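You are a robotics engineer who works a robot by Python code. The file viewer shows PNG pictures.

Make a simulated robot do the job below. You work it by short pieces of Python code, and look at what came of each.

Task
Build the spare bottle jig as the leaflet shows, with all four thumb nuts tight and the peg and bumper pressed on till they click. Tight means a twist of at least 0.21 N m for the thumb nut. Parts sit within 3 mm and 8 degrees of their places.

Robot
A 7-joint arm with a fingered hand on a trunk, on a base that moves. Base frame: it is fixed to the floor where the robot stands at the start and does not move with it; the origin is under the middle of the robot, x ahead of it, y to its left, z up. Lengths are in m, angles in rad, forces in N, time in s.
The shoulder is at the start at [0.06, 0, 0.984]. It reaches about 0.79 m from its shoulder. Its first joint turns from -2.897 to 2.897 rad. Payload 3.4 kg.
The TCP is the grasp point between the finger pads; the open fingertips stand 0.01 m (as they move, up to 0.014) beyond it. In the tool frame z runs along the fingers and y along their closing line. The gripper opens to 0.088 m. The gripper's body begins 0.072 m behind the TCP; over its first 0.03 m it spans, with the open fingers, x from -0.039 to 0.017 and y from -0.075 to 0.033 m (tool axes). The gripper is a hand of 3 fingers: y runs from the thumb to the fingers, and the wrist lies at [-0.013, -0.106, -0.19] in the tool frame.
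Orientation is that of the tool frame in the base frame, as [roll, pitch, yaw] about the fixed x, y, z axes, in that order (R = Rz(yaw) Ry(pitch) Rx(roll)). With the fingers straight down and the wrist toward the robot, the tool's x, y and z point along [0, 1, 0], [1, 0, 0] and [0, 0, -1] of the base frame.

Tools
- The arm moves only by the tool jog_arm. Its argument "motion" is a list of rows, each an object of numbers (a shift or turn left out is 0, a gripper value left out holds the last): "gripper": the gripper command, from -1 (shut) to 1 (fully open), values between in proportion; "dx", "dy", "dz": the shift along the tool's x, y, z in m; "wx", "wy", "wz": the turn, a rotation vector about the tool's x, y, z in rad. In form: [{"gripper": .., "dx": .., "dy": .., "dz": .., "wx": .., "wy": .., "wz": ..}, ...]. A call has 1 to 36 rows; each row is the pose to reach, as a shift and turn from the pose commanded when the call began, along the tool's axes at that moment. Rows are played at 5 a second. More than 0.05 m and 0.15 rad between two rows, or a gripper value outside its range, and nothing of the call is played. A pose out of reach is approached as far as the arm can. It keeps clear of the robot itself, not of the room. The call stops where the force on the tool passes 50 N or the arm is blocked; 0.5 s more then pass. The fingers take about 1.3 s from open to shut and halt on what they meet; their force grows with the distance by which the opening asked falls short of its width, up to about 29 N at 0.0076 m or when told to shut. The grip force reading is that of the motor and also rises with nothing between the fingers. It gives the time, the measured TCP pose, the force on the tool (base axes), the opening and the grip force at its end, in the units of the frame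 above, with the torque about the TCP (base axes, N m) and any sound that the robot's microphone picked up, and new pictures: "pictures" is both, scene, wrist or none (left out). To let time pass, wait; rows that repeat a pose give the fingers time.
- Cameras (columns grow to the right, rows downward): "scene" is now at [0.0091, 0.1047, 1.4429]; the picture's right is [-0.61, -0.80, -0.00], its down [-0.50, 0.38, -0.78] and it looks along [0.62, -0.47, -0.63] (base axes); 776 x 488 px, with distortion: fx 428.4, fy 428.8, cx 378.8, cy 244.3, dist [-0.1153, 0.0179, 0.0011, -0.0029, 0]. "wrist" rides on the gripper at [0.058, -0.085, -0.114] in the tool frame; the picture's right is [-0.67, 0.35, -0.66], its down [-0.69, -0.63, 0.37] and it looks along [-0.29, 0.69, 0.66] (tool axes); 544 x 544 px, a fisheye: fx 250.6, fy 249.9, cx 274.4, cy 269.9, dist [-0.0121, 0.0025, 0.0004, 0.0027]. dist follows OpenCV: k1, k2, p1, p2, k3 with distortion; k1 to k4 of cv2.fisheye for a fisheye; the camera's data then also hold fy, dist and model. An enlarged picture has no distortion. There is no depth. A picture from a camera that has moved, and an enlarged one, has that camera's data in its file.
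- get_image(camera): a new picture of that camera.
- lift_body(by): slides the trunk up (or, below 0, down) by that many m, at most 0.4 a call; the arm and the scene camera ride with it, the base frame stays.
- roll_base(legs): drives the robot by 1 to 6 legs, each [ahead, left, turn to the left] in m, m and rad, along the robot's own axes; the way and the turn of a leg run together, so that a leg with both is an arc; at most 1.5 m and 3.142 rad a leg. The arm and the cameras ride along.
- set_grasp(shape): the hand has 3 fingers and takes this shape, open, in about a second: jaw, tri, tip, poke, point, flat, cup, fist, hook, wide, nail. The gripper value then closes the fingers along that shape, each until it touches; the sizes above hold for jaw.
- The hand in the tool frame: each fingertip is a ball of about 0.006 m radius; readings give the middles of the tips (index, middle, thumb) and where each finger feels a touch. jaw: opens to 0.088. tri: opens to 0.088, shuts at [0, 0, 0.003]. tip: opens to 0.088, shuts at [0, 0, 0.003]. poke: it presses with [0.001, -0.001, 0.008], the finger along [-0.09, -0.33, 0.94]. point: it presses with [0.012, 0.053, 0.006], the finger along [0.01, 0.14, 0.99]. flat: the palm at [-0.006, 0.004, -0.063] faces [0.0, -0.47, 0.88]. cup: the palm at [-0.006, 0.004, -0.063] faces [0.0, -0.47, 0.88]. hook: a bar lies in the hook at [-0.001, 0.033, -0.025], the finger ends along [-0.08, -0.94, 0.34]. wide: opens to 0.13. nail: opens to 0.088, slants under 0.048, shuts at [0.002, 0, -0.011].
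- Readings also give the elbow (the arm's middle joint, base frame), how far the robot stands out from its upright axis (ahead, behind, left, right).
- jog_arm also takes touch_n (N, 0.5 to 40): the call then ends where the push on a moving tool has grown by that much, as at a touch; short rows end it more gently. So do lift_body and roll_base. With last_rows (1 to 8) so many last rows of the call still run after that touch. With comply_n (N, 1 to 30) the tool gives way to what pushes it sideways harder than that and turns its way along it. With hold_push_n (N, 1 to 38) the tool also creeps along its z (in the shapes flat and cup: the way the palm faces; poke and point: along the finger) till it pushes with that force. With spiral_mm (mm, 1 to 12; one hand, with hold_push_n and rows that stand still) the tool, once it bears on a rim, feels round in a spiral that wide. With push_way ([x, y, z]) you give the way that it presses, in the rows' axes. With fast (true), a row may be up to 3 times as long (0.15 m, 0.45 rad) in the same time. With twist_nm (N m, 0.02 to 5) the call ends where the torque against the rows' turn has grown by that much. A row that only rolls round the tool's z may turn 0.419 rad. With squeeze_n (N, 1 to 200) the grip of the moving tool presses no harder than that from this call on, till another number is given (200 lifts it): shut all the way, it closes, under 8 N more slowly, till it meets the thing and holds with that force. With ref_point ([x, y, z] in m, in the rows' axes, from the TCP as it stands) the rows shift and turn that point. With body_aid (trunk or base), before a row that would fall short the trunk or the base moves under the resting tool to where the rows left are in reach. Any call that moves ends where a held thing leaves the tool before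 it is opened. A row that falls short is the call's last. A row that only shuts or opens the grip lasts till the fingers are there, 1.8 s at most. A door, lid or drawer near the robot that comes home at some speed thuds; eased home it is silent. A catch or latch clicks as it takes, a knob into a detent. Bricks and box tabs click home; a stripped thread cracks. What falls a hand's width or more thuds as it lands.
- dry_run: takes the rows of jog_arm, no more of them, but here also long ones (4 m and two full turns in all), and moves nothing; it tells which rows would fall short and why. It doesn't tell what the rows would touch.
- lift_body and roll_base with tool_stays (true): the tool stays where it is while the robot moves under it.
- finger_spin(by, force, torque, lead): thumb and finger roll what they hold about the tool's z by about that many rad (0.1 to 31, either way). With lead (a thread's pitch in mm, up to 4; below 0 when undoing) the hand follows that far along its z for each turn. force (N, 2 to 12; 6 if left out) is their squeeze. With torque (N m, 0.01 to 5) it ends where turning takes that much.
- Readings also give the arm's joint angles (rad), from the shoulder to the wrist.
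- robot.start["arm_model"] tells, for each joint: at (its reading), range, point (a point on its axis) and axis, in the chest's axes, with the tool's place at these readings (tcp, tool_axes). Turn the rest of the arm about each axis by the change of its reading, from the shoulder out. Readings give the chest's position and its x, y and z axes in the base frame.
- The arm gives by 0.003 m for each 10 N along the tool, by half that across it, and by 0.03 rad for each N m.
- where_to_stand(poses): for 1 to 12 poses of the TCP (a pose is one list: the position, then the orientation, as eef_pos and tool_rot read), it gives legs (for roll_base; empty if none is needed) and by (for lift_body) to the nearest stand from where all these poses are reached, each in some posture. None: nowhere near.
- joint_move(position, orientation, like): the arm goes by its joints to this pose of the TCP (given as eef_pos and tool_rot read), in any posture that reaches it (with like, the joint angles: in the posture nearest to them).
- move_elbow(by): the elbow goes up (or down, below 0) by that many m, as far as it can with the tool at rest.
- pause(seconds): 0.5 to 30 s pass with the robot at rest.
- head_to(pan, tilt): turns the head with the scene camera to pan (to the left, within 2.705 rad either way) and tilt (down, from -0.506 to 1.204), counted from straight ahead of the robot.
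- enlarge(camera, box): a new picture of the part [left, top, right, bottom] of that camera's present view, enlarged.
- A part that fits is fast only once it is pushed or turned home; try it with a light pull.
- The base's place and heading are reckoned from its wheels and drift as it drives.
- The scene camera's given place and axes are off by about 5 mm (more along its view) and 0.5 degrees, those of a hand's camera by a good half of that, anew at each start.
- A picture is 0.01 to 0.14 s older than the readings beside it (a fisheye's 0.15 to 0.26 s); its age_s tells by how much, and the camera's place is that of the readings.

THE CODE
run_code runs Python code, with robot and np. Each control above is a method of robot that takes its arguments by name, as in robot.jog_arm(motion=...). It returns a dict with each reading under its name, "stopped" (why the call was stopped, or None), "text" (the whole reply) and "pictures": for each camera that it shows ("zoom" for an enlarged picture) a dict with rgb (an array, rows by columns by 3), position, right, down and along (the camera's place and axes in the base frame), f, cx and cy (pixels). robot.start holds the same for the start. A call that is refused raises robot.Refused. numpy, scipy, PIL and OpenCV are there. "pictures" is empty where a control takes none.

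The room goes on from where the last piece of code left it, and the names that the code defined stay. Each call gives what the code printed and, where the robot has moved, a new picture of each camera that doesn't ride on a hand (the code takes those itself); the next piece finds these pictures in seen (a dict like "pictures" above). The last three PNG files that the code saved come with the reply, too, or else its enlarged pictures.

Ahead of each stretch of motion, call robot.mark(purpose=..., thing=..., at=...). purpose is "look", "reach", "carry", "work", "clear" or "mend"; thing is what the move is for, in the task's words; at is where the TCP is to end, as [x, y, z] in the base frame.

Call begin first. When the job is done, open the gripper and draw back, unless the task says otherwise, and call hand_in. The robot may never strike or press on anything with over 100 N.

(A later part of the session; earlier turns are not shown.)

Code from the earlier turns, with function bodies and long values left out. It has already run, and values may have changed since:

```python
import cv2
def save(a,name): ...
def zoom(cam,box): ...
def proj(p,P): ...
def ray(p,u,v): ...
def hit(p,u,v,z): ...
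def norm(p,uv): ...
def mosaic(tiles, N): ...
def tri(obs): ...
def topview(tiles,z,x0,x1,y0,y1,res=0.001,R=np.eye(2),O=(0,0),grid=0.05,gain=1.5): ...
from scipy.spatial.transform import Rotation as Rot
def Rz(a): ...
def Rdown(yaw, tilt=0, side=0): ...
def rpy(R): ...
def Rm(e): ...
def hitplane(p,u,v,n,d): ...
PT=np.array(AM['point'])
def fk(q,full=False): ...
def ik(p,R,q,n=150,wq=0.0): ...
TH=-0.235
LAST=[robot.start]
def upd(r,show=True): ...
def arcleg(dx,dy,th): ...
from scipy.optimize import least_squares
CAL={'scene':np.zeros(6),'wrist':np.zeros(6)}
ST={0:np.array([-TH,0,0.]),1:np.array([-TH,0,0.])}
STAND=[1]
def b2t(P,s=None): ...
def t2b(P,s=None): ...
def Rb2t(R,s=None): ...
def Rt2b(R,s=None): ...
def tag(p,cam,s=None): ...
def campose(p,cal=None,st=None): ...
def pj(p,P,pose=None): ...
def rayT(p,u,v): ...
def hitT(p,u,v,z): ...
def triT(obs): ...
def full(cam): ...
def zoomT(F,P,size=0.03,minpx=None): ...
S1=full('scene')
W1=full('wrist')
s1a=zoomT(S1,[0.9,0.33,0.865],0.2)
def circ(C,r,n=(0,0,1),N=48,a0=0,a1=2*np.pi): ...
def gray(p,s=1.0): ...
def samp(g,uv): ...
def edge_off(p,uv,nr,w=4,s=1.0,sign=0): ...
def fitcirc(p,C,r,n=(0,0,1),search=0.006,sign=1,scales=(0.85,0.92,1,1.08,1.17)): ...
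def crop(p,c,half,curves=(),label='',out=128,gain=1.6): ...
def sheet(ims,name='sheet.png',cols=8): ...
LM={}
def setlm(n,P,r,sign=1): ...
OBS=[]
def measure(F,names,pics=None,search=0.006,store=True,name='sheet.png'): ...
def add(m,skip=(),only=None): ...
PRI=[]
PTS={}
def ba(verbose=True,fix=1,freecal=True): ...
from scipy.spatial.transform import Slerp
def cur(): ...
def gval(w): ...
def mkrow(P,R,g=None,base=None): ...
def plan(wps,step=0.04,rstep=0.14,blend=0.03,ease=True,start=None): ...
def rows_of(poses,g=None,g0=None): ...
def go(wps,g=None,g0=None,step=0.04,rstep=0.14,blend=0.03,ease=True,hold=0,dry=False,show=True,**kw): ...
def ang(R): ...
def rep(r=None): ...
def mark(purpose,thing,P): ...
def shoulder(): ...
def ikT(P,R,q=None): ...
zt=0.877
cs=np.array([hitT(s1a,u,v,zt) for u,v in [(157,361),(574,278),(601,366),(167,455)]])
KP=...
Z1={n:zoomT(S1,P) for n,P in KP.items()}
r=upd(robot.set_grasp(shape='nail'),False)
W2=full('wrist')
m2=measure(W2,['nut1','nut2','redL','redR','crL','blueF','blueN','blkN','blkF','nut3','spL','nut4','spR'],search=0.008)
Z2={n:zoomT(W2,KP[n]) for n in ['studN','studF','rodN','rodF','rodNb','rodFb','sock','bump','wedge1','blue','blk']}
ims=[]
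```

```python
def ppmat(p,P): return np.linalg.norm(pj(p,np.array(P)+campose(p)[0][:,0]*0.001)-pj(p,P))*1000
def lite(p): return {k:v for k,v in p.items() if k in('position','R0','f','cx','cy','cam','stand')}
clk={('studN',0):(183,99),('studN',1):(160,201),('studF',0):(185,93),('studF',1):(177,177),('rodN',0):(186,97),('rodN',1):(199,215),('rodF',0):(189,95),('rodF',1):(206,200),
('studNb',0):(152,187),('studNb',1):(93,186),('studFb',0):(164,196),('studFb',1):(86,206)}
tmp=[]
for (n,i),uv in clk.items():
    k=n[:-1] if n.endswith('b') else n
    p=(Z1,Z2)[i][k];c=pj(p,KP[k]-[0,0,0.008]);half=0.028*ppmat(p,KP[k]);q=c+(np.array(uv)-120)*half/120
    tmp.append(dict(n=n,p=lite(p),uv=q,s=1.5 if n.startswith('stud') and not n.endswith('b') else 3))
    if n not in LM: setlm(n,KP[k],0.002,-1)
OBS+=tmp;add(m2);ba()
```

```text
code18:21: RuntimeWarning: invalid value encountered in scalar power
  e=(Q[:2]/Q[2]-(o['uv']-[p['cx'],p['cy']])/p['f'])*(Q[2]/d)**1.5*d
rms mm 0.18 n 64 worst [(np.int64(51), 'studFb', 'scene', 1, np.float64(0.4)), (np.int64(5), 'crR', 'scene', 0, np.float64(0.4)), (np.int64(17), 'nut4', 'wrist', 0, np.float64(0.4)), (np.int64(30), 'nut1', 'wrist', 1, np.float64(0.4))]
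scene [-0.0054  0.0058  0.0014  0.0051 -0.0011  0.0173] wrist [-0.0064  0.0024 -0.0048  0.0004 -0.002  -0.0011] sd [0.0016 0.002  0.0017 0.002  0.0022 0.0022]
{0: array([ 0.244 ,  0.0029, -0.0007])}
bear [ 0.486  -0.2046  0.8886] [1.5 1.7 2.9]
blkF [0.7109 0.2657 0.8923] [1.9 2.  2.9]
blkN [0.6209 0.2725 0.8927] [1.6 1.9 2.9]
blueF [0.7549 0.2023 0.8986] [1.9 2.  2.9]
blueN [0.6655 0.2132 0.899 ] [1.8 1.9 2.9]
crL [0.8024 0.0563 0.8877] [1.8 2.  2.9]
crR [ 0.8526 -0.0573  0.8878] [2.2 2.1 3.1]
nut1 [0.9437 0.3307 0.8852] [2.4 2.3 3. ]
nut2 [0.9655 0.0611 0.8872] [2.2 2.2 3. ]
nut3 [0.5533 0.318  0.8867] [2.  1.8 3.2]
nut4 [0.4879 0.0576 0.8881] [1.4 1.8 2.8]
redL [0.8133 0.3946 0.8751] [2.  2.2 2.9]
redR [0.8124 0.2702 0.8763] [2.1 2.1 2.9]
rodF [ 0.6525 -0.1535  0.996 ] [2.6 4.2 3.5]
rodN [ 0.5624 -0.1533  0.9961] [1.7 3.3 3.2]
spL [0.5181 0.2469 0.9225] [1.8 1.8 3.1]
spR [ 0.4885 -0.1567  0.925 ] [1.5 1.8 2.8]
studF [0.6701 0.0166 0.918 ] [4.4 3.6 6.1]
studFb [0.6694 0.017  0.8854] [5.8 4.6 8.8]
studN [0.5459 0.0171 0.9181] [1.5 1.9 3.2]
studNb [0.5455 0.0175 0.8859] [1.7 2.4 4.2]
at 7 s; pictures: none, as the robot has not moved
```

```python
EQ=[('nut1','nut2'),('nut2','nut3'),('nut3','nut4'),('redL','redR'),('crL','crR'),('blueF','blueN'),('blkF','blkN'),('spL','spR'),('studN','studF'),('rodN','rodF'),('studNb','studFb')]
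def ba(verbose=True,fix=1,quiet=False):
    names=sorted({o['n'] for o in OBS});sts=[s for s in ST if s!=fix]
    for n in names:
        if n not in PTS: PTS[n]=LM[n]['P'].copy()
    x0=np.concatenate([CAL['scene'],CAL['wrist']]+[ST[s] for s in sts]+[PTS[n] for n in names]);ix={n:12+3*len(sts)+3*i for i,n in enumerate(names)}
    I=np.array([ix[o['n']] for o in OBS])[:,None]+np.arange(3);R0=np.array([o['p']['R0'] for o in OBS]);O0=np.array([o['p']['position'] for o in OBS])
    isw=np.array([o['p']['cam']=='wrist' for o in OBS]).astype(int);allst=list(ST);si=np.array([allst.index(o['p']['stand']) for o in OBS])
    D=np.array([np.append((o['uv']-[o['p']['cx'],o['p']['cy']])/o['p']['f'],1) for o in OBS]);D/=np.linalg.norm(D,axis=1)[:,None]
    E1=np.cross(D,[0,1,0]);E1/=np.linalg.norm(E1,axis=1)[:,None];E2=np.cross(D,E1);sg=np.array([o.get('s',1) for o in OBS])
    Pall=np.concatenate([PTS[n] for n in names]);Sp={s:ST0.get(s,np.array([-TH,0,0])) for s in sts}
    def unpack(x):
        st=dict(ST);st.update({s:x[12+3*i:15+3*i] for i,s in enumerate(sts)});return {'scene':x[:6],'wrist':x[6:12]},st
    def f(x,raw=False):
        cal,st=unpack(x);C=x[:12].reshape(2,6);dR=Rot.from_rotvec(C[:,:3]).as_matrix()[isw];S=np.array([st[s] for s in allst]);Z=np.array([Rz(s[0]) for s in S])[si]
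        R=Z@R0@dR;o=np.einsum('nij,nj->ni',Z,O0+np.einsum('nij,nj->ni',R0,C[isw,3:]));o[:,:2]+=S[si,1:]
        Q=np.einsum('nji,nj->ni',R,x[I]-o);d=np.linalg.norm(Q,axis=1);e=np.stack([(Q*E1).sum(1),(Q*E2).sum(1)],1)
        if raw:return e
        out=[(e/(np.hypot(0.0002,0.0006*d)*sg)[:,None]).ravel(),x[:3]/0.007,x[3:6]/np.array([0.004,0.004,0.008]),x[6:9]/0.004,x[9:12]/np.array([0.0025,0.0025,0.004])]
        for i,s in enumerate(sts): out.append((x[12+3*i:15+3*i]-Sp[s])/0.03)
        for n,a,v,s in PRI:
            if n in ix: out.append([(x[ix[n]+a]-v)/s])
        for a,b in EQ:
            if a in ix and b in ix: out.append([(x[ix[a]+2]-x[ix[b]+2])/0.0002])
        out.append((x[12+3*len(sts):]-Pall)/0.05)
        return np.concatenate(out)
    sol=least_squares(f,x0,loss='soft_l1',f_scale=2,x_scale=0.001,max_nfev=60);x=sol.x
    cal,st=unpack(x);CAL.update({k:v.copy() for k,v in cal.items()});ST.update({k:np.array(v) for k,v in st.items()})
    sd=np.sqrt(np.diag(np.linalg.pinv(sol.jac.T@sol.jac)))
    for n in names: PTS[n]=x[ix[n]:ix[n]+3].copy()
    for n in LM:
        if LM[n].get('id',n) in ix: LM[n]['P']=PTS[LM[n].get('id',n)].copy()
    rw=np.linalg.norm(f(x,True),axis=1)*1000
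    print('rms mm',np.sqrt((rw**2).mean()).round(2),'n',len(rw),'worst',[(int(i),OBS[i]['n'],OBS[i]['p']['cam'],OBS[i]['p']['stand'],float(rw[i].round(1))) for i in np.argsort(-rw)[:4]])
    if not quiet: print('scene',CAL['scene'],'wrist',CAL['wrist'],'sd',sd[6:12])
    print({s:ST[s] for s in sts[-2:]})
    if verbose:
        for n in (names if verbose is True else verbose): print(n,PTS[n],(sd[ix[n]:ix[n]+3]*1000).round(1))
ST0={}
ba(['redL','redR','nut1','nut4'])
c=(PTS['redL']+PTS['redR'])/2
go([([0.74,0.25,0.98],None),([c[0],c[1],0.925],Rdown(0))])
W3=full('wrist');save(cv2.resize(W3['rgb'],None,fx=1.3,fy=1.3,interpolation=cv2.INTER_CUBIC),'w.png')
m3=measure(W3,['nut1','nut2','redL','redR','crL','blueF','blkF'],search=0.006)
```

```text
rms mm 0.26 n 64 worst [(18, 'nut1', 'scene', 1, 0.7), (53, 'nut1', 'wrist', 1, 0.7), (51, 'studFb', 'scene', 1, 0.6), (12, 'nut4', 'scene', 0, 0.6)]
scene [-0.0056  0.005   0.0026  0.0061 -0.0003  0.0161] wrist [-0.0056  0.0014 -0.0039 -0.0001 -0.0009 -0.0032] sd [0.0013 0.0015 0.0013 0.0017 0.0019 0.0022]
{0: array([ 0.2436,  0.0029, -0.0002])}
redL [0.8095 0.3941 0.8776] [1.8 1.9 2.8]
redR [0.8096 0.2705 0.8776] [1.9 1.8 2.8]
nut1 [0.9382 0.3299 0.8885] [1.7 2.  2.7]
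nut4 [0.4858 0.0583 0.8887] [1.3 1.6 2.6]
t10 stop: None P [0.8082 0.3295 0.9248] yaw -0.005 lean [-0.008 -0.002] F [-0.2 -1.   0.1] M [ 0.   -0.01 -0.01] w 0.062 gf 0.0 q [-0.05, 0.56, 0.27, 1.37, -0.49, 0.65, 0.55]
    joints allow a turn about the tool's z of: [1.222, -1.396]
at 10 s; pictures: scene, w.png, sheet.png
```

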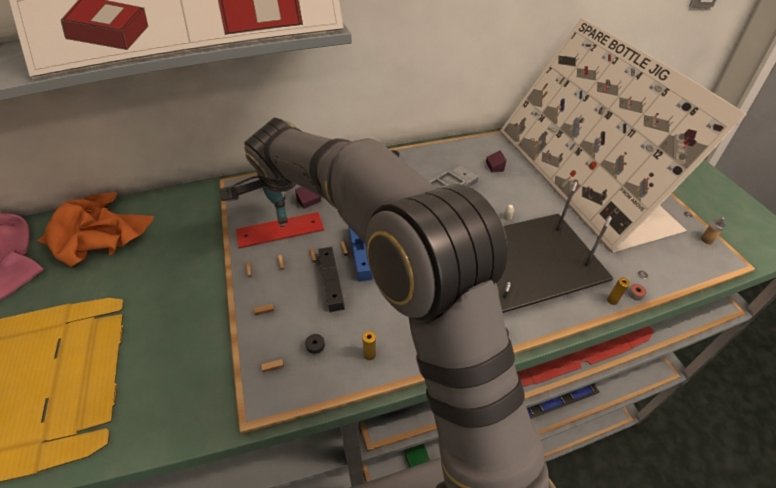

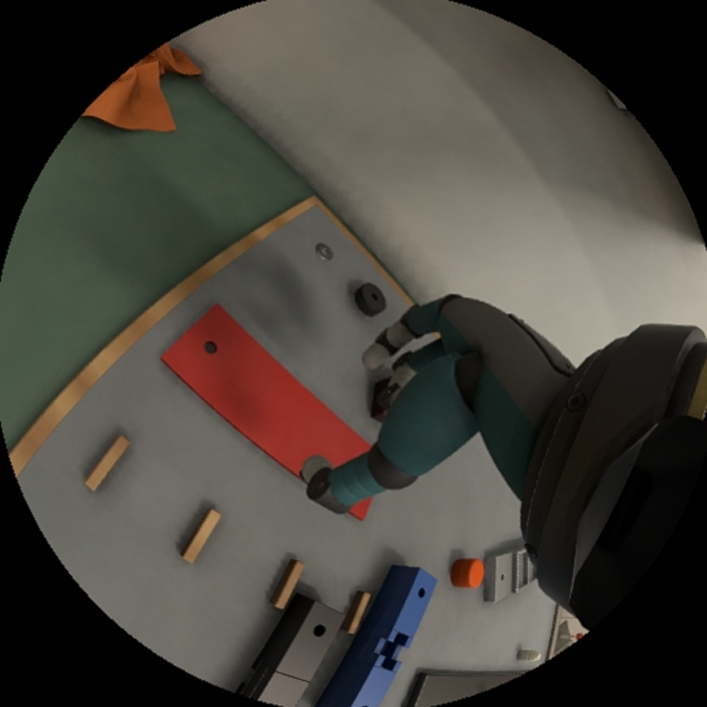

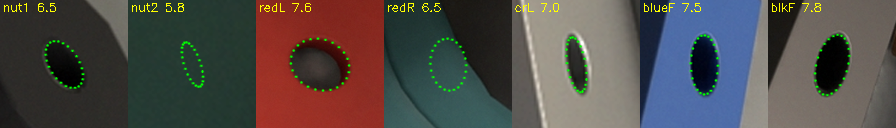

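```python
add(m3,('nut2','redR'));ba()
P,R=cur()
pa=zoomT(W3,PTS['redL'],0.075);pb=zoomT(W3,P,0.085)
print(LAST[0]['fingertips'])
```

```text
rms mm 0.37 n 69 worst [(53, 'nut1', 'wrist', 1, 1.4), (33, 'redR', 'wrist', 1, 1.1), (31, 'nut2', 'wrist', 1, 0.8), (55, 'redL', 'wrist', 1, 0.7)]
scene [-0.0033  0.0025  0.0011  0.0067  0.0011  0.0143] wrist [-0.0029  0.0019 -0.0044 -0.0004 -0.0014 -0.0043] sd [0.0011 0.0014 0.001  0.0017 0.0019 0.0022]
{0: array([ 0.2428,  0.0033, -0.0003])}
bear [ 0.4846 -0.2029  0.8895] [1.1 1.6 2.7]
blkF [0.7068 0.2673 0.8955] [1.2 1.6 2.6]
blkN [0.6179 0.274  0.8955] [1.2 1.6 2.6]
blueF [0.751  0.204  0.9021] [1.2 1.7 2.6]
blueN [0.6623 0.2148 0.902 ] [1.2 1.6 2.6]
crL [0.7989 0.0587 0.8912] [1.2 1.7 2.7]
crR [ 0.8493 -0.0545  0.8912] [1.4 1.7 2.7]
nut1 [0.9396 0.3328 0.8897] [1.3 1.7 2.7]
nut2 [0.9631 0.0637 0.8898] [1.5 1.7 2.7]
nut3 [0.5498 0.3192 0.8899] [1.3 1.6 2.6]
nut4 [0.4858 0.0594 0.8899] [1.2 1.6 2.6]
redL [0.8095 0.3966 0.8784] [1.3 1.7 2.7]
redR [0.81   0.2725 0.8785] [1.4 1.7 2.7]
rodF [ 0.6507 -0.152   0.9971] [2.2 3.4 3.1]
rodN [ 0.5605 -0.1519  0.9971] [1.6 3.3 3.1]
spL [0.5142 0.2482 0.926 ] [1.3 1.6 2.6]
spR [ 0.4868 -0.1549  0.926 ] [1.2 1.6 2.6]
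studF [0.6679 0.0184 0.9197] [1.8 1.9 3.2]
studFb [0.667  0.019  0.8875] [2.7 2.5 4.4]
studN [0.5437 0.0187 0.9197] [1.3 1.9 3.2]
studNb [0.5434 0.0191 0.8875] [1.5 2.4 4.4]
[[-0.0002, 0.0369, -0.0017], [-0.0063, -0.0033, -0.039], [-0.0001, -0.0368, -0.0026]]
at 10 s; pictures: 148_zoom.png, 149_zoom.png
```

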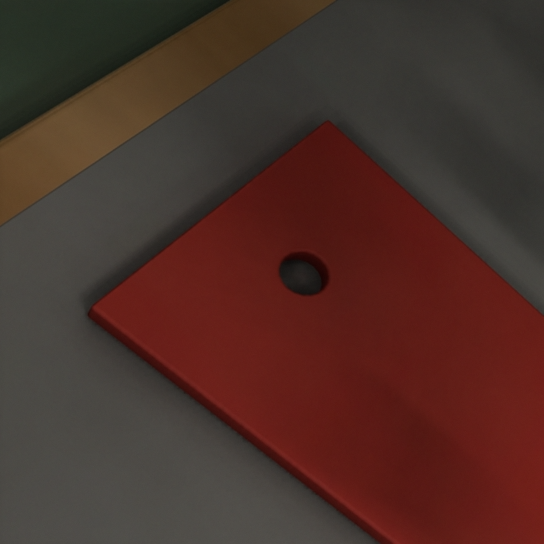

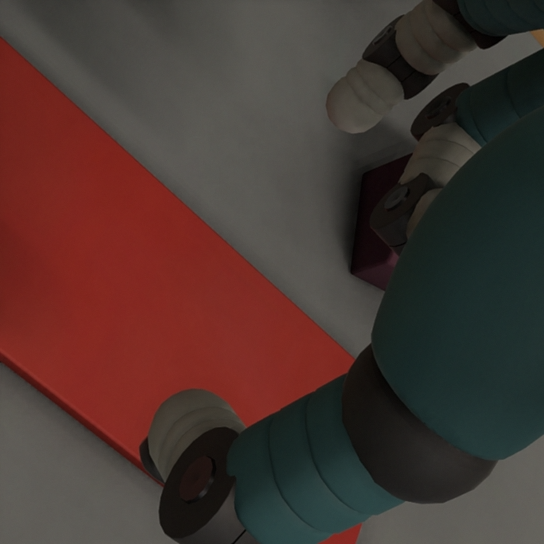

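```python
def overlay(p,curves,name='ov.png',gain=1.8,k=1.0,cols=None,box=None):
    im=np.clip(p['rgb'].astype(float)*gain,0,255).astype(np.uint8)
    o=np.zeros(2)
    if box is not None: im=im[box[1]:box[3],box[0]:box[2]];o=np.array(box[:2])
    im=cv2.resize(im,None,fx=k,fy=k,interpolation=cv2.INTER_CUBIC)
    for i,C in enumerate(curves):
        col=(cols[i] if cols else (0,255,0))
        for q in (np.atleast_2d(pj(p,C))-o+0.5)*k-0.5:
            if np.all(np.abs(q)<5000): cv2.circle(im,(int(q[0]*16),int(q[1]*16)),13,col,-1,cv2.LINE_AA,4)
    if name: save(im,name)
    return im
def ball(p,C,r=0.006): return circ(C,r,np.array(C)-campose(p)[1],N=30)
def seg(A,B,d=0.002): return np.linspace(A,B,max(2,int(np.linalg.norm(np.array(A)-B)/d)))
def tipsT():
    P,R=cur();return P+np.array(LAST[0]['fingertips'])@R.T
overlay(pb,[ball(pb,t) for t in tipsT()],k=1.4)
z=PTS['redL'][2]
print([hitT(pa,u,v,z) for u,v in [(328,121),(92,308),(400,541),(543,316)]],hitT(pa,90,315,z-0.003))
print([hitT(pb,u,v,z) for u,v in [(0,37),(355,360),(0,353),(140,457)]])
```

```text
[array([0.8342, 0.4127, 0.8784]), array([0.7842, 0.4127, 0.8784]), array([0.7852, 0.3578, 0.8784]), array([0.8345, 0.3623, 0.8784])] [0.7844 0.4125 0.8754]
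[array([0.8343, 0.3847, 0.8784]), array([0.8348, 0.2727, 0.8784]), array([0.7842, 0.3465, 0.8784]), array([0.785 , 0.312 , 0.8784])]
at 10 s; pictures: ov.png
```

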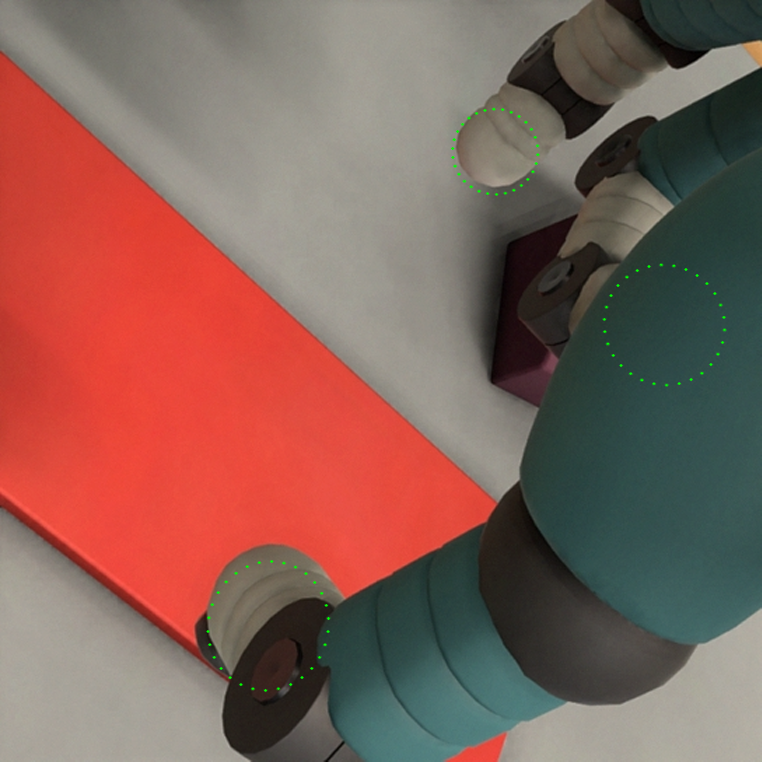

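```python
c=np.array([0.8096,0.3346,0])
Rg=Rdown(0.004)
go([([c[0],c[1],0.888],Rg)],step=0.02)
P,R=cur()
go([([c[0],c[1],0.872],Rg)],step=0.003,ease=False,touch_n=2.5)
print(LAST[0]['fingertips'],tipsT())
W4=full('wrist');pb=zoomT(W4,cur()[0],0.085)
overlay(pb,[ball(pb,t) for t in tipsT()],k=1.2)
```

```text
t11 stop: None P [0.8108 0.338  0.8883] yaw 0.005 lean [0.005 0.   ] F [1.  0.5 0. ] M [ 0.02 -0.04  0.04] w 0.062 gf 0.0 q [-0.1, 0.61, 0.22, 1.41, -0.54, 0.55, 0.62]
    joints allow a turn about the tool's z of: [1.222, -1.396]
t12 stop: stopped in row 4: the force on the tool changed by as much as was asked; the commanded pose now lies on the row's line, as far along as the tool got P [0.8106 0.3373 0.884 ] yaw 0.005 lean [0.004 0.   ] F [-0.2  0.7  1.2] M [-0.    0.01 -0.01] w 0.0617 gf 0.0 q [-0.1, 0.61, 0.22, 1.42, -0.54, 0.54, 0.62]
    touch: [-, -, [-0.0034, -0.0381, 0.0043]] | joints allow a turn about the tool's z of: [1.222, -1.396] | stopped in row 4: the force on the tool changed by as much as was asked; the commanded pose now lies on the row's line, as far along as the tool got
[[-0.0002, 0.0369, -0.0017], [-0.0063, -0.0033, -0.039], [-0.0001, -0.0368, -0.0026]] [[0.8475 0.3373 0.8858]
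 [0.8072 0.331  0.923 ]
 [0.7738 0.337  0.8865]]
at 12 s; pictures: scene, ov.png
```

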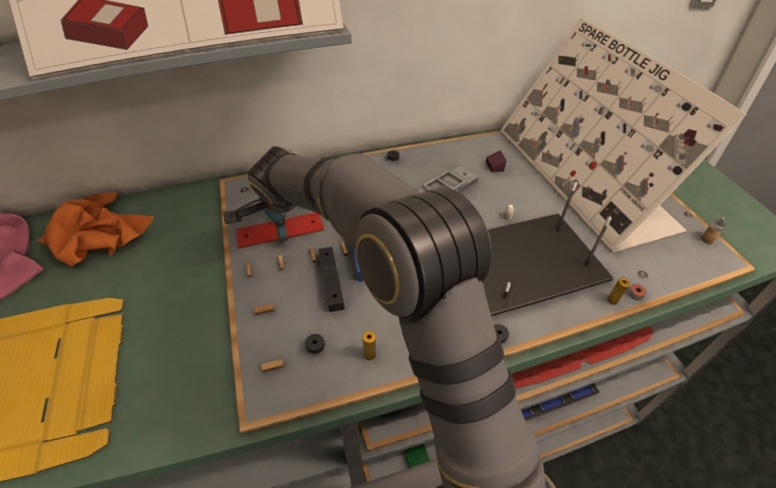

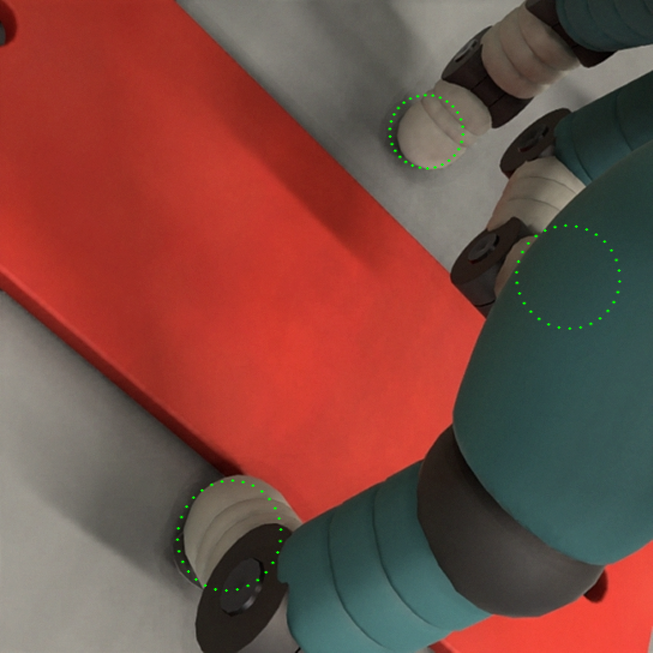

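```python
for W in (W1,W2,W3,W4):
    print(W['Reef'].T@(W['position']-W['eef']),Rot.from_matrix(W['Reef'].T@W['R0']).as_rotvec(),W['age_s'])
r=robot.get_image(camera='wrist');print(r.keys(),r['text'],r['pictures']['wrist']['position'],W4['position'])
print(open('now.json').read()[:1500])
```

```text
[ 0.0589 -0.085  -0.1145] [-0.7249  0.817   2.2811] 0.176
[ 0.0584 -0.0844 -0.1139] [-0.7247  0.8135  2.2821] 0.189
[ 0.0589 -0.0858 -0.1136] [-0.7306  0.8191  2.281 ] 0.183
[ 0.0573 -0.0866 -0.1148] [-0.7236  0.8185  2.2849] 0.173
dict_keys(['stopped', 'text', 'taken', 'pictures']) taken [0.7952 0.2149 0.9985] [0.7952 0.2149 0.9985]
{"scene": "pics/154_scene"}
at 12 s; pictures: none, as the robot has not moved
```

```python
Ws=[W1,W2,W3,W4]
TCt=np.array([0.058,-0.085,-0.114]);TCR=Rot.from_matrix([W['Reef'].T@W['R0'] for W in Ws]).mean().as_matrix();print(TCR.T)
def toolof(p):
    # tool pose in T implied by the camera reading of picture p
    R=p['R0']@TCR.T;P=np.array(p['position'])-R@TCt
    return b2t(P,p['stand']),Rb2t(R,p['stand'])
def fkT(r=None):
    r=r or LAST[0];C=np.array(r['chest axes']).T;u,_,v=np.linalg.svd(C);C=u@v;p,R=fk(np.array(r['joint angles']))
    return b2t(C@p+r['chest position']),Rb2t(C@R)
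def show(n,PR): print(n,PR[0],'rot',Rot.from_matrix(PR[1]@Rdown(round(ang(PR[1])[0]/(np.pi/2))*np.pi/2).T).as_rotvec())
for W in Ws: show('eef',(b2t(W['eef']),Rb2t(W['Reef'])));show('cam',toolof(W))
show('fk',fkT())
pa=zoomT(W4,PTS['redL'],0.06);pc=zoomT(W4,PTS['redR'],0.06)
Pt,Rt=toolof(W4);tips=Pt+np.array(LAST[0]['fingertips'])@Rt.T
zt=(Pt+Rt@[0,-0.038,0.0043])[2]+0.003
f=fitcirc(pa,[PTS['redL'][0],PTS['redL'][1],zt],0.0038,sign=0);h=hitT(pa,*f['uv'],zt);print(f['r'],h,Rt.T@(h-Pt))
im=[overlay(pa,[circ(h,f['r'])],None),overlay(pb,[ball(pb,t) for t in tips]+[circ(h-[0,0.124,0],0.0038)],None)]
save(np.concatenate(im,1),'ov.png')
```

```text
[[-0.6693  0.349  -0.6559]
 [-0.686  -0.6294  0.3651]
 [-0.2854  0.6943  0.6607]]
eef [ 0.4215 -0.1021  1.1518] rot [ 0.     -0.0026  0.0042]
cam [ 0.4215 -0.101   1.1523] rot [ 0.0001 -0.0023  0.0057]
eef [0.6016 0.0793 1.0183] rot [ 0.     -0.0026  0.0042]
cam [0.6019 0.0797 1.018 ] rot [-0.0004  0.0003  0.0049]
eef [0.8082 0.3295 0.9248] rot [-0.002   0.0076 -0.0048]
cam [0.8076 0.33   0.9248] rot [-0.0046  0.0048 -0.0057]
eef [0.8106 0.3373 0.884 ] rot [ 0.     -0.0036  0.0052]
cam [0.809  0.3368 0.8847] rot [ 0.0029 -0.0039  0.0039]
fk [0.8111 0.3366 0.8831] rot [ 0.0026 -0.0019  0.0034]
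0.003746918305447749 [0.8065 0.3974 0.8832] [ 0.0606 -0.0022  0.0016]
at 12 s; pictures: ov.png
```

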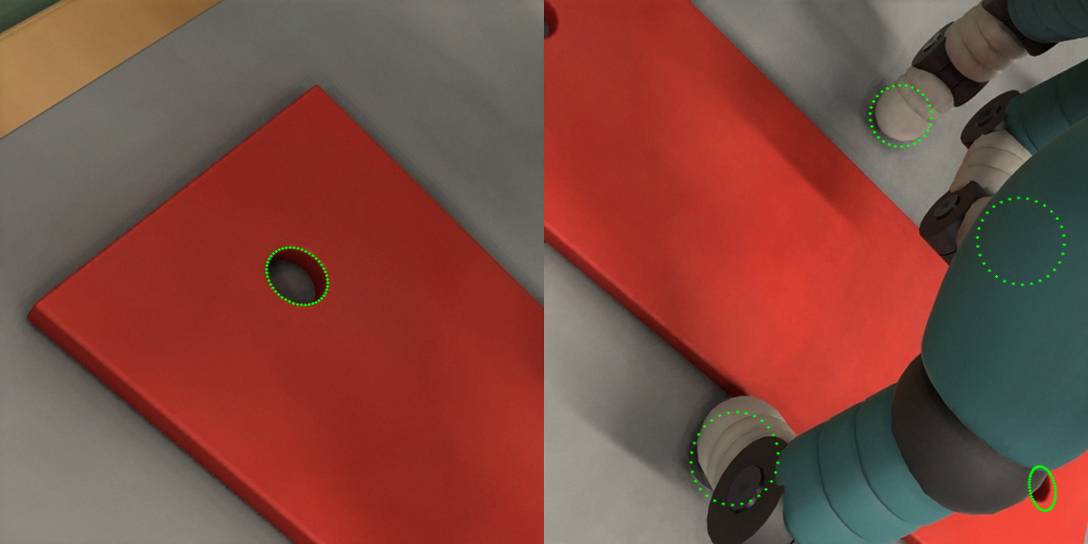

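```python
LOG=[]
CMD=[None]
def jog(rows,show=True,**kw):
    r=upd(robot.jog_arm(motion=rows,**kw),False);LOG.append((rows,kw,{k:v for k,v in r.items() if k!='pictures'}))
    if show: rep(r)
    return r
r=jog([dict(gripper=-1.0)],squeeze_n=6,hold_push_n=3)
print(r['fingertips'],r.get('touch'))
```

```text
t15 stop: None P [0.8107 0.3372 0.8836] yaw 0.003 lean [0.005 0.003] F [ 0.4  0.1 -0.3] M [ 0.01 -0.02  0.04] w 0.0002 gf 5.6 q [-0.1, 0.61, 0.22, 1.43, -0.54, 0.53, 0.63]
    joints allow a turn about the tool's z of: [1.222, -1.396]
[[0.0035, 0.0045, -0.0096], [-0.0063, -0.0033, -0.039], [0.0022, -0.0062, -0.0111]] None
at 15 s; pictures: scene
```

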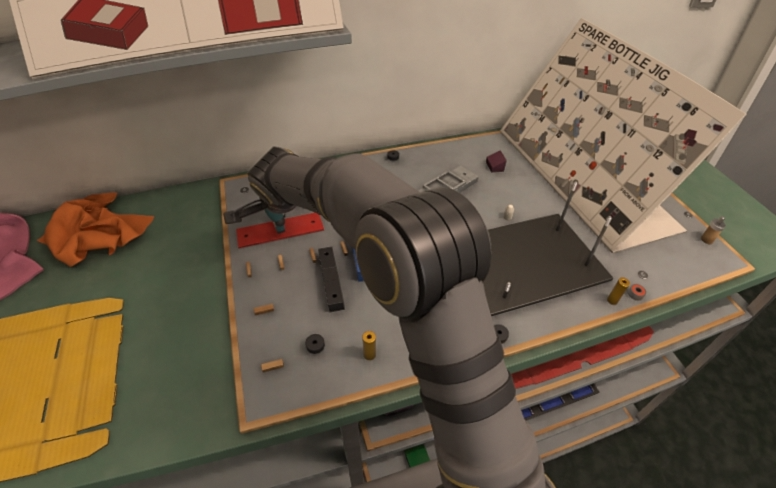

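```python
W5=full('wrist');pb=zoomT(W5,toolof(W5)[0]+[0,0,0.008],0.06);S5=full('scene');ps=zoomT(S5,cur()[0],0.1)
def tipsP(W): 
    Pt,Rt=toolof(W);return Pt+np.array(LAST[0]['fingertips'])@Rt.T
pa=zoomT(W5,PTS['redL'],0.06);f=fitcirc(pa,h,0.0038,sign=0);print(hitT(pa,*f['uv'],zt),h)
a=overlay(pb,[ball(pb,t) for t in tipsP(W5)],None);b=overlay(ps,[ball(ps,t) for t in tipsP(W5)],None)
save(np.concatenate([a[28:515],b],1),'ov.png')
```

```text
[0.8065 0.3974 0.8832] [0.8065 0.3974 0.8832]
at 15 s; pictures: ov.png
```

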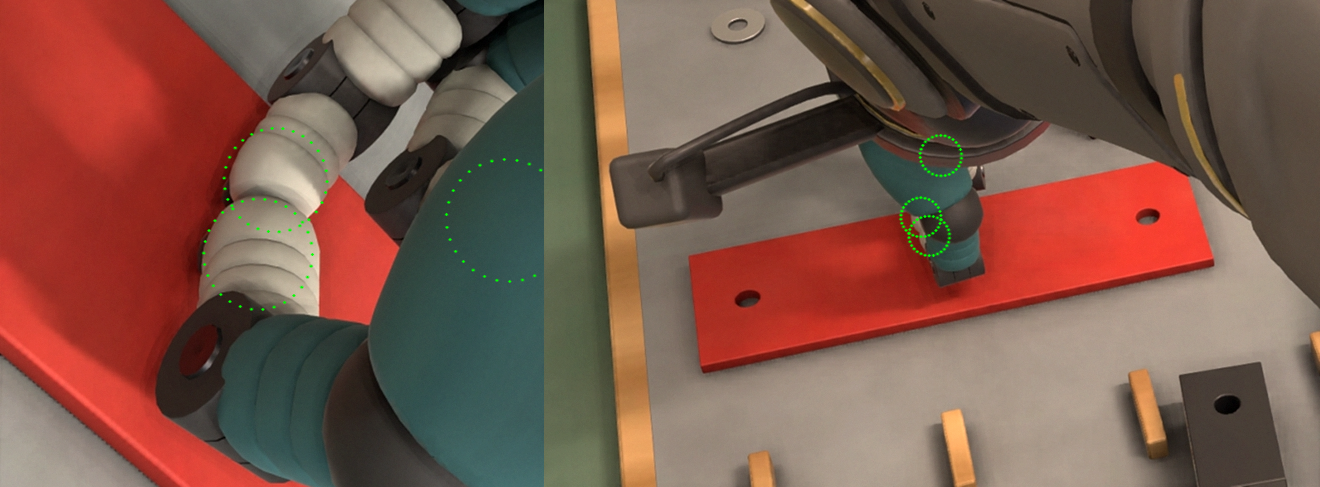

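```python
mark('mend','red shim',[0.8096,0.3346,0.888])
jog([dict(dz=-0.008),dict(dz=-0.016)],show=False)
r=upd(robot.set_grasp(shape='jaw'),False)
jog([dict(dx=-0.001,dy=-0.0012,dz=0.003,gripper=gval(0.062)),dict(dx=-0.001,dy=-0.0012,dz=0.006),dict(dx=-0.001,dy=-0.0012,dz=0.007)])
print(LAST[0]['fingertips'])
jog([dict(dz=0.002*i) for i in range(1,6)],touch_n=3)
print(LAST[0]['fingertips'])
```

```text
t19 stop: None P [0.809  0.3352 0.8928] yaw 0.003 lean [0.005 0.003] F [-0.1  0.3  0.4] M [ 0.02 -0.03 -0.03] w 0.0599 gf 0.1 q [-0.09, 0.59, 0.22, 1.42, -0.52, 0.55, 0.61]
    joints allow a turn about the tool's z of: [1.222, -1.396]
[[0.005, 0.0352, 0.0028], [-0.0093, 0.0371, 0.0033], [-0.0008, -0.0375, 0.0022]]
t20 stop: stopped in row 5: the force on the tool changed by as much as was asked; the commanded pose now lies on the row's line, as far along as the tool got P [0.8089 0.3348 0.889 ] yaw 0.004 lean [0.008 0.002] F [-0.5  0.4  1.7] M [ 0.03 -0.07  0.  ] w 0.061 gf 0.0 q [-0.1, 0.6, 0.22, 1.43, -0.53, 0.54, 0.62]
    touch: [-, [-0.0081, 0.0372, 0.0101], -] | joints allow a turn about the tool's z of: [1.222, -1.396] | stopped in row 5: the force on the tool changed by as much as was asked; the commanded pose now lies on the row's line, as far along as the tool got
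[[0.0051, 0.0371, 0.0035], [-0.0093, 0.0371, 0.0033], [-0.0008, -0.0375, 0.0022]]
at 20 s; pictures: scene
```

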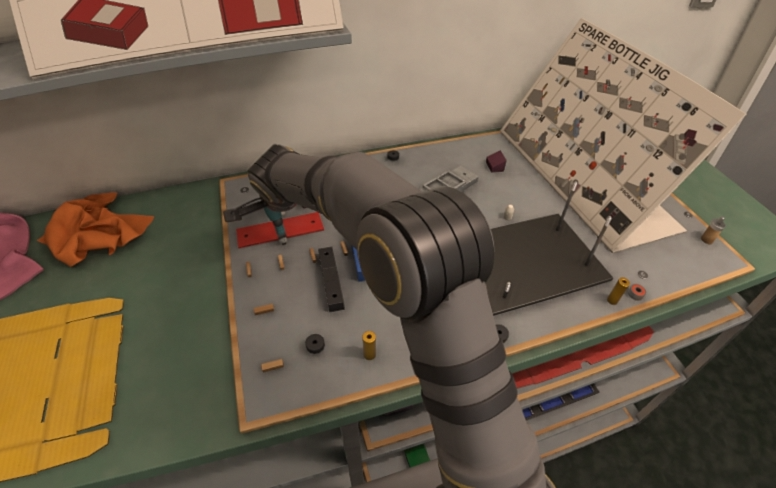

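```python
r=jog([dict(gripper=-1.0,wx=-0.005)],squeeze_n=8,hold_push_n=3)
print(r['fingertips'])
```

```text
t21 stop: None P [0.8086 0.3346 0.8893] yaw 0.004 lean [0.006 0.002] F [0.  0.  2.2] M [ 0.    0.   -0.01] w 0.0478 gf 0.0 q [-0.09, 0.6, 0.22, 1.43, -0.53, 0.54, 0.62]
    touch: [[0.0051, 0.0239, 0.0059], -, [0.0021, -0.0319, 0.0083]] | joints allow a turn about the tool's z of: [1.222, -1.396]
[[0.0048, 0.0278, 0.0034], [-0.0088, 0.0306, 0.0028], [0.0007, -0.0314, 0.0017]]
at 21 s; pictures: scene
```

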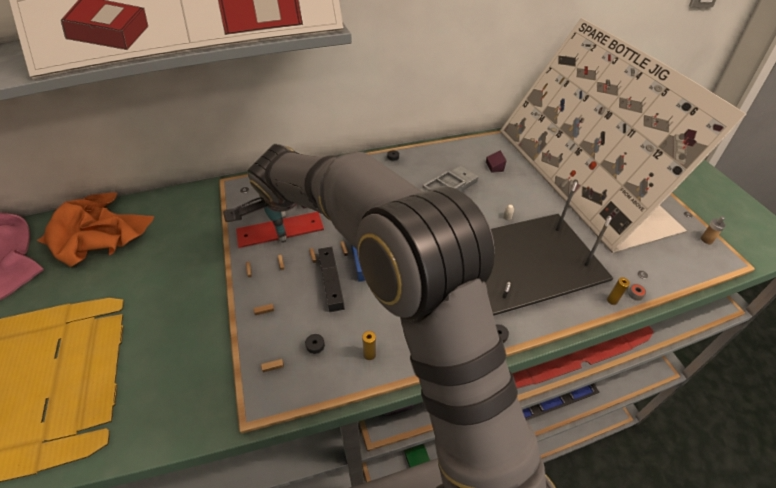

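```python
r=jog([dict(gripper=-1.0)]*4)
print(r['fingertips'])
```

```text
t22 stop: None P [0.8101 0.3347 0.8897] yaw 0.004 lean [0.006 0.003] F [ 1.4 -0.6  3.4] M [-0.01 -0.01  0.03] w 0.0422 gf 5.0 q [-0.09, 0.6, 0.22, 1.43, -0.53, 0.54, 0.62]
    mean force: [1.34, -0.24, 3.2] | touch: [[0.005, 0.0233, 0.006], [-0.0088, 0.0237, 0.0056], [0.0002, -0.0276, 0.0061]] | joints allow a turn about the tool's z of: [1.222, -1.396]
[[0.0049, 0.0261, 0.003], [-0.0085, 0.0255, 0.0025], [-0.0005, -0.0302, 0.0021]]
at 22 s; pictures: scene
```

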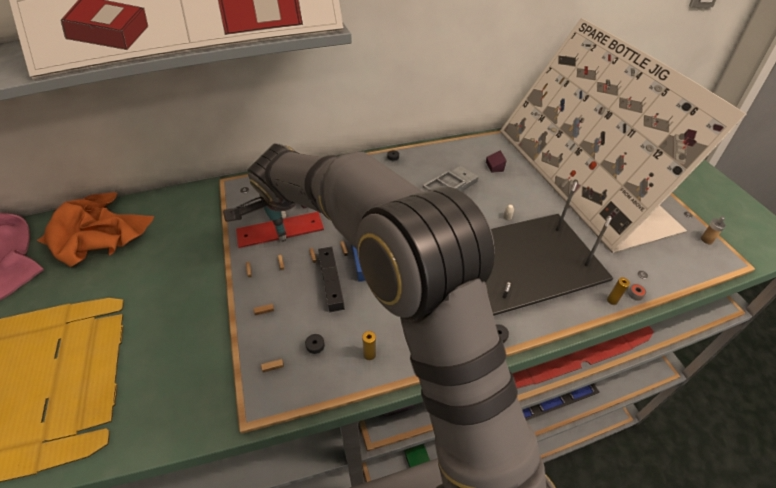

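```python
mark('carry','red shim',[0.606,0.019,0.895])
r=jog([dict(dz=-0.003),dict(dz=-0.008),dict(dz=-0.016),dict(dz=-0.016)])
print(r['fingertips'])
```

```text
t23 stop: stopped in row 4: the held thing left the tool; the commanded pose is now the measured one P [0.8082 0.3356 0.8964] yaw 0.004 lean [0.006 0.005] F [-0.9  0.2  0. ] M [-0.    0.02 -0.01] w 0.0248 gf 7.8 q [-0.09, 0.58, 0.22, 1.42, -0.52, 0.56, 0.61]
    joints allow a turn about the tool's z of: [1.222, -1.396] | stopped in row 4: the held thing left the tool; the commanded pose is now the measured one
[[0.0054, 0.013, 0.0016], [-0.0099, 0.0173, 0.002], [0.0004, -0.0145, 0.0012]]
at 23 s; pictures: scene
```

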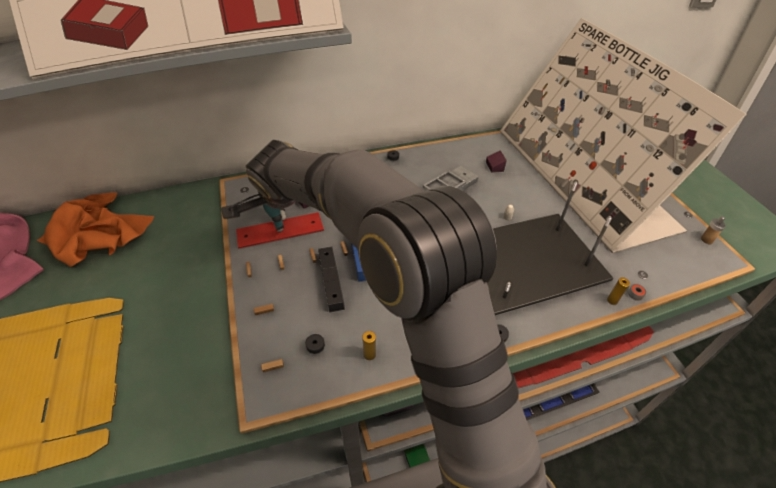

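```python
mark('mend','red shim',[0.8096,0.3346,0.88])
r=upd(robot.set_grasp(shape='nail'),False)
r=jog([dict(gripper=gval(0.053),dz=0.002),dict(dz=0.005),dict(dz=0.006),dict(dz=0.006),dict(dz=0.006)])
print(r['fingertips'])
W6=full('wrist');pb=zoomT(W6,toolof(W6)[0]+[0,0,0.0],0.075);pa=zoomT(W6,PTS['redL'],0.06)
f=fitcirc(pa,h,0.0038,sign=0);h2=hitT(pa,*f['uv'],0.8822);Pt,Rt=toolof(W6);print(h2,Rt.T@(h2-Pt),Pt)
save(np.concatenate([overlay(pa,[circ(h2,f['r'])],None),overlay(pb,[ball(pb,t) for t in tipsP(W6)],None)],1),'ov.png')
```

```text
t26 stop: None P [0.8083 0.3345 0.8887] yaw 0.005 lean [0.006 0.002] F [0.3 0.4 0.3] M [ 0.02 -0.01 -0.01] w 0.0531 gf 0.1 q [-0.1, 0.59, 0.22, 1.43, -0.53, 0.54, 0.62]
    mean force: [-0.12, -0.19, 0.1] | joints allow a turn about the tool's z of: [1.222, -1.396]
[[-0.0009, 0.032, -0.0079], [-0.0072, -0.003, -0.0399], [-0.0003, -0.0319, -0.0079]]
[0.807  0.3975 0.8822] [ 0.0614 -0.0001  0.008 ] [0.8073 0.3361 0.89  ]
at 26 s; pictures: scene, ov.png
```

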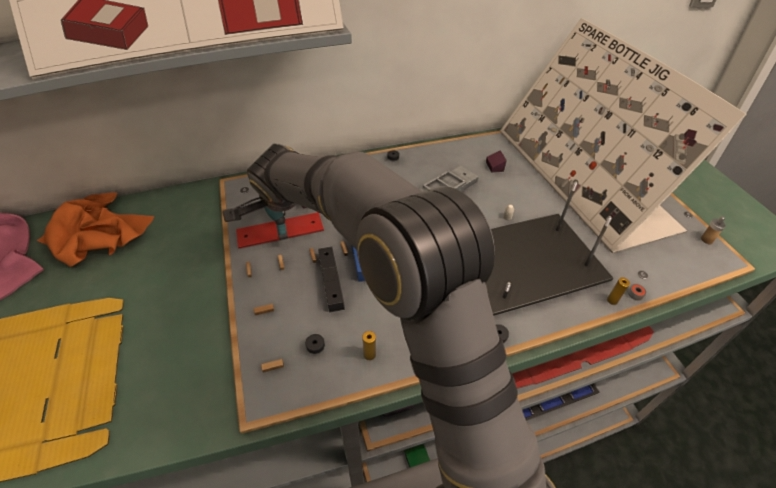

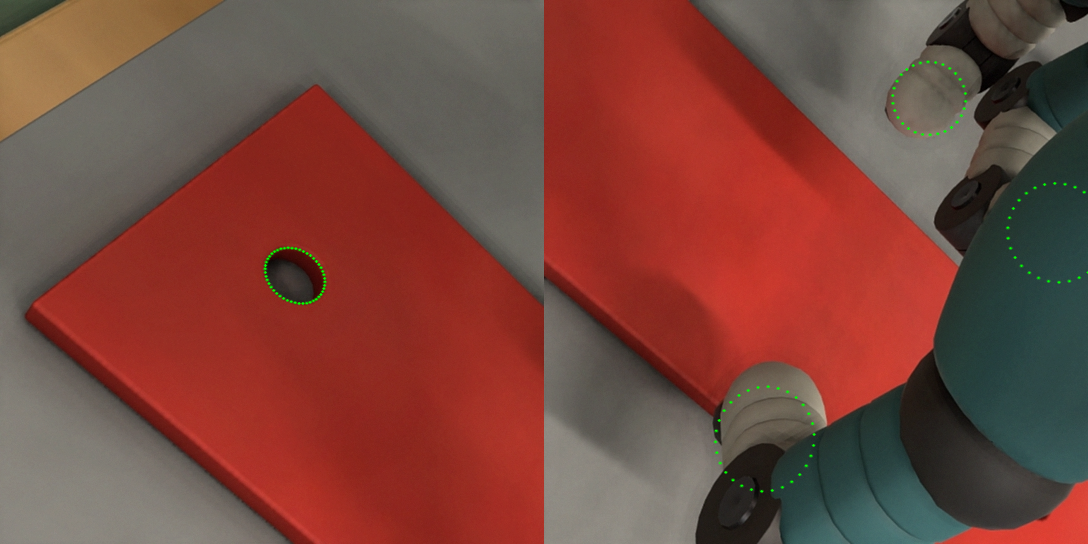

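```python
r=jog([dict(dz=0.002*i) for i in range(1,9)],touch_n=3)
print(r['fingertips'])
```

```text
t28 stop: stopped in row 8: the force on the tool changed by as much as was asked; the commanded pose now lies on the row's line, as far along as the tool got P [0.8077 0.3365 0.8787] yaw 0.005 lean [0.006 0.002] F [ 0.7 -0.2  1.7] M [-0.02  0.01  0.01] w 0.0518 gf 0.1 q [-0.11, 0.61, 0.2, 1.45, -0.54, 0.51, 0.63]
    touch: [[0.0032, 0.0325, -0.0004], -, [-0.0027, -0.0298, -0.0007]] | joints allow a turn about the tool's z of: [1.222, -1.396] | stopped in row 8: the force on the tool changed by as much as was asked; the commanded pose now lies on the row's line, as far along as the tool got
[[0.0006, 0.033, -0.008], [-0.0072, -0.003, -0.0399], [-0.0006, -0.0327, -0.0094]]
at 28 s; pictures: scene
```

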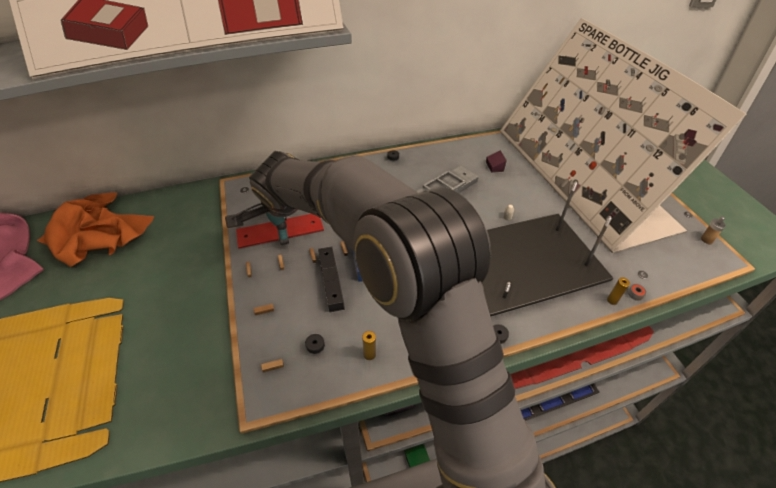

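```python
r=jog([dict(gripper=gval(0.048),dz=0.001)]+[dict(dz=0.001)]*3,squeeze_n=8,hold_push_n=4)
print(r['fingertips'])
r=jog([dict(gripper=-1.0)]*4,hold_push_n=4)
print(r['fingertips'])
```

```text
t30 stop: None P [0.8093 0.3353 0.8758] yaw 0.005 lean [0.006 0.002] F [-0.4 -1.1  2.3] M [-0.01 -0.   -0.01] w 0.0446 gf 1.8 q [-0.11, 0.61, 0.2, 1.45, -0.54, 0.51, 0.64]
    mean force: [-0.75, 0.1, 2.29] | touch: [[-0.0004, 0.026, -0.0078], -, [0.0001, -0.024, -0.0078]] | joints allow a turn about the tool's z of: [1.222, -1.396]
[[0.0003, 0.0294, -0.0112], [-0.0068, -0.0025, -0.0443], [0.0019, -0.0278, -0.0114]]
t31 stop: None P [0.8093 0.3353 0.8758] yaw 0.004 lean [0.007 0.004] F [0.3 0.8 5.4] M [ 0.02  0.01 -0.03] w 0.044 gf 4.5 q [-0.11, 0.61, 0.2, 1.45, -0.54, 0.5, 0.64]
    mean force: [0.56, 0.65, 3.75] | touch: [[-0.0005, 0.0263, -0.0057], -, [-0.0012, -0.0236, -0.0068]] | joints allow a turn about the tool's z of: [1.222, -1.396]
[[0.0003, 0.0294, -0.0112], [-0.0068, -0.0025, -0.0443], [0.0019, -0.0278, -0.0114]]
at 31 s; pictures: scene
```

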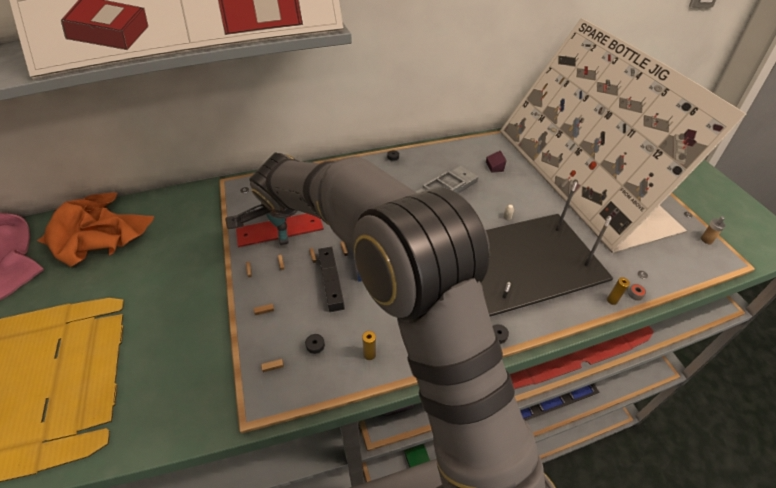

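```python
mark('carry','red shim',[0.606,0.019,0.895])
r=jog([dict(dz=-0.003),dict(dz=-0.008),dict(dz=-0.016),dict(dz=-0.024),dict(dz=-0.032),dict(dz=-0.032)])
print(r['fingertips'])
W7=full('wrist');pb=zoomT(W7,toolof(W7)[0]+[0,0.02,0.0],0.16);S7=full('scene');ps=zoomT(S7,cur()[0],0.12)
save(np.concatenate([overlay(pb,[],None)[28:515],overlay(ps,[],None)],1),'ov.png')
```

```text
t32 stop: None P [0.8081 0.3351 0.9052] yaw 0.003 lean [0.005 0.002] F [-0.2 -0.5 -0.6] M [0.01 0.02 0.01] w 0.0458 gf 8.0 q [-0.09, 0.57, 0.23, 1.41, -0.5, 0.58, 0.59]
    touch: [[-0.0054, 0.0265, -0.0048], -, [-0.0019, -0.0235, -0.0046]] | joints allow a turn about the tool's z of: [1.222, -1.396]
[[-0.0004, 0.0293, -0.0107], [-0.0067, -0.0022, -0.0492], [0.0003, -0.0265, -0.011]]
at 32 s; pictures: scene, ov.png
```

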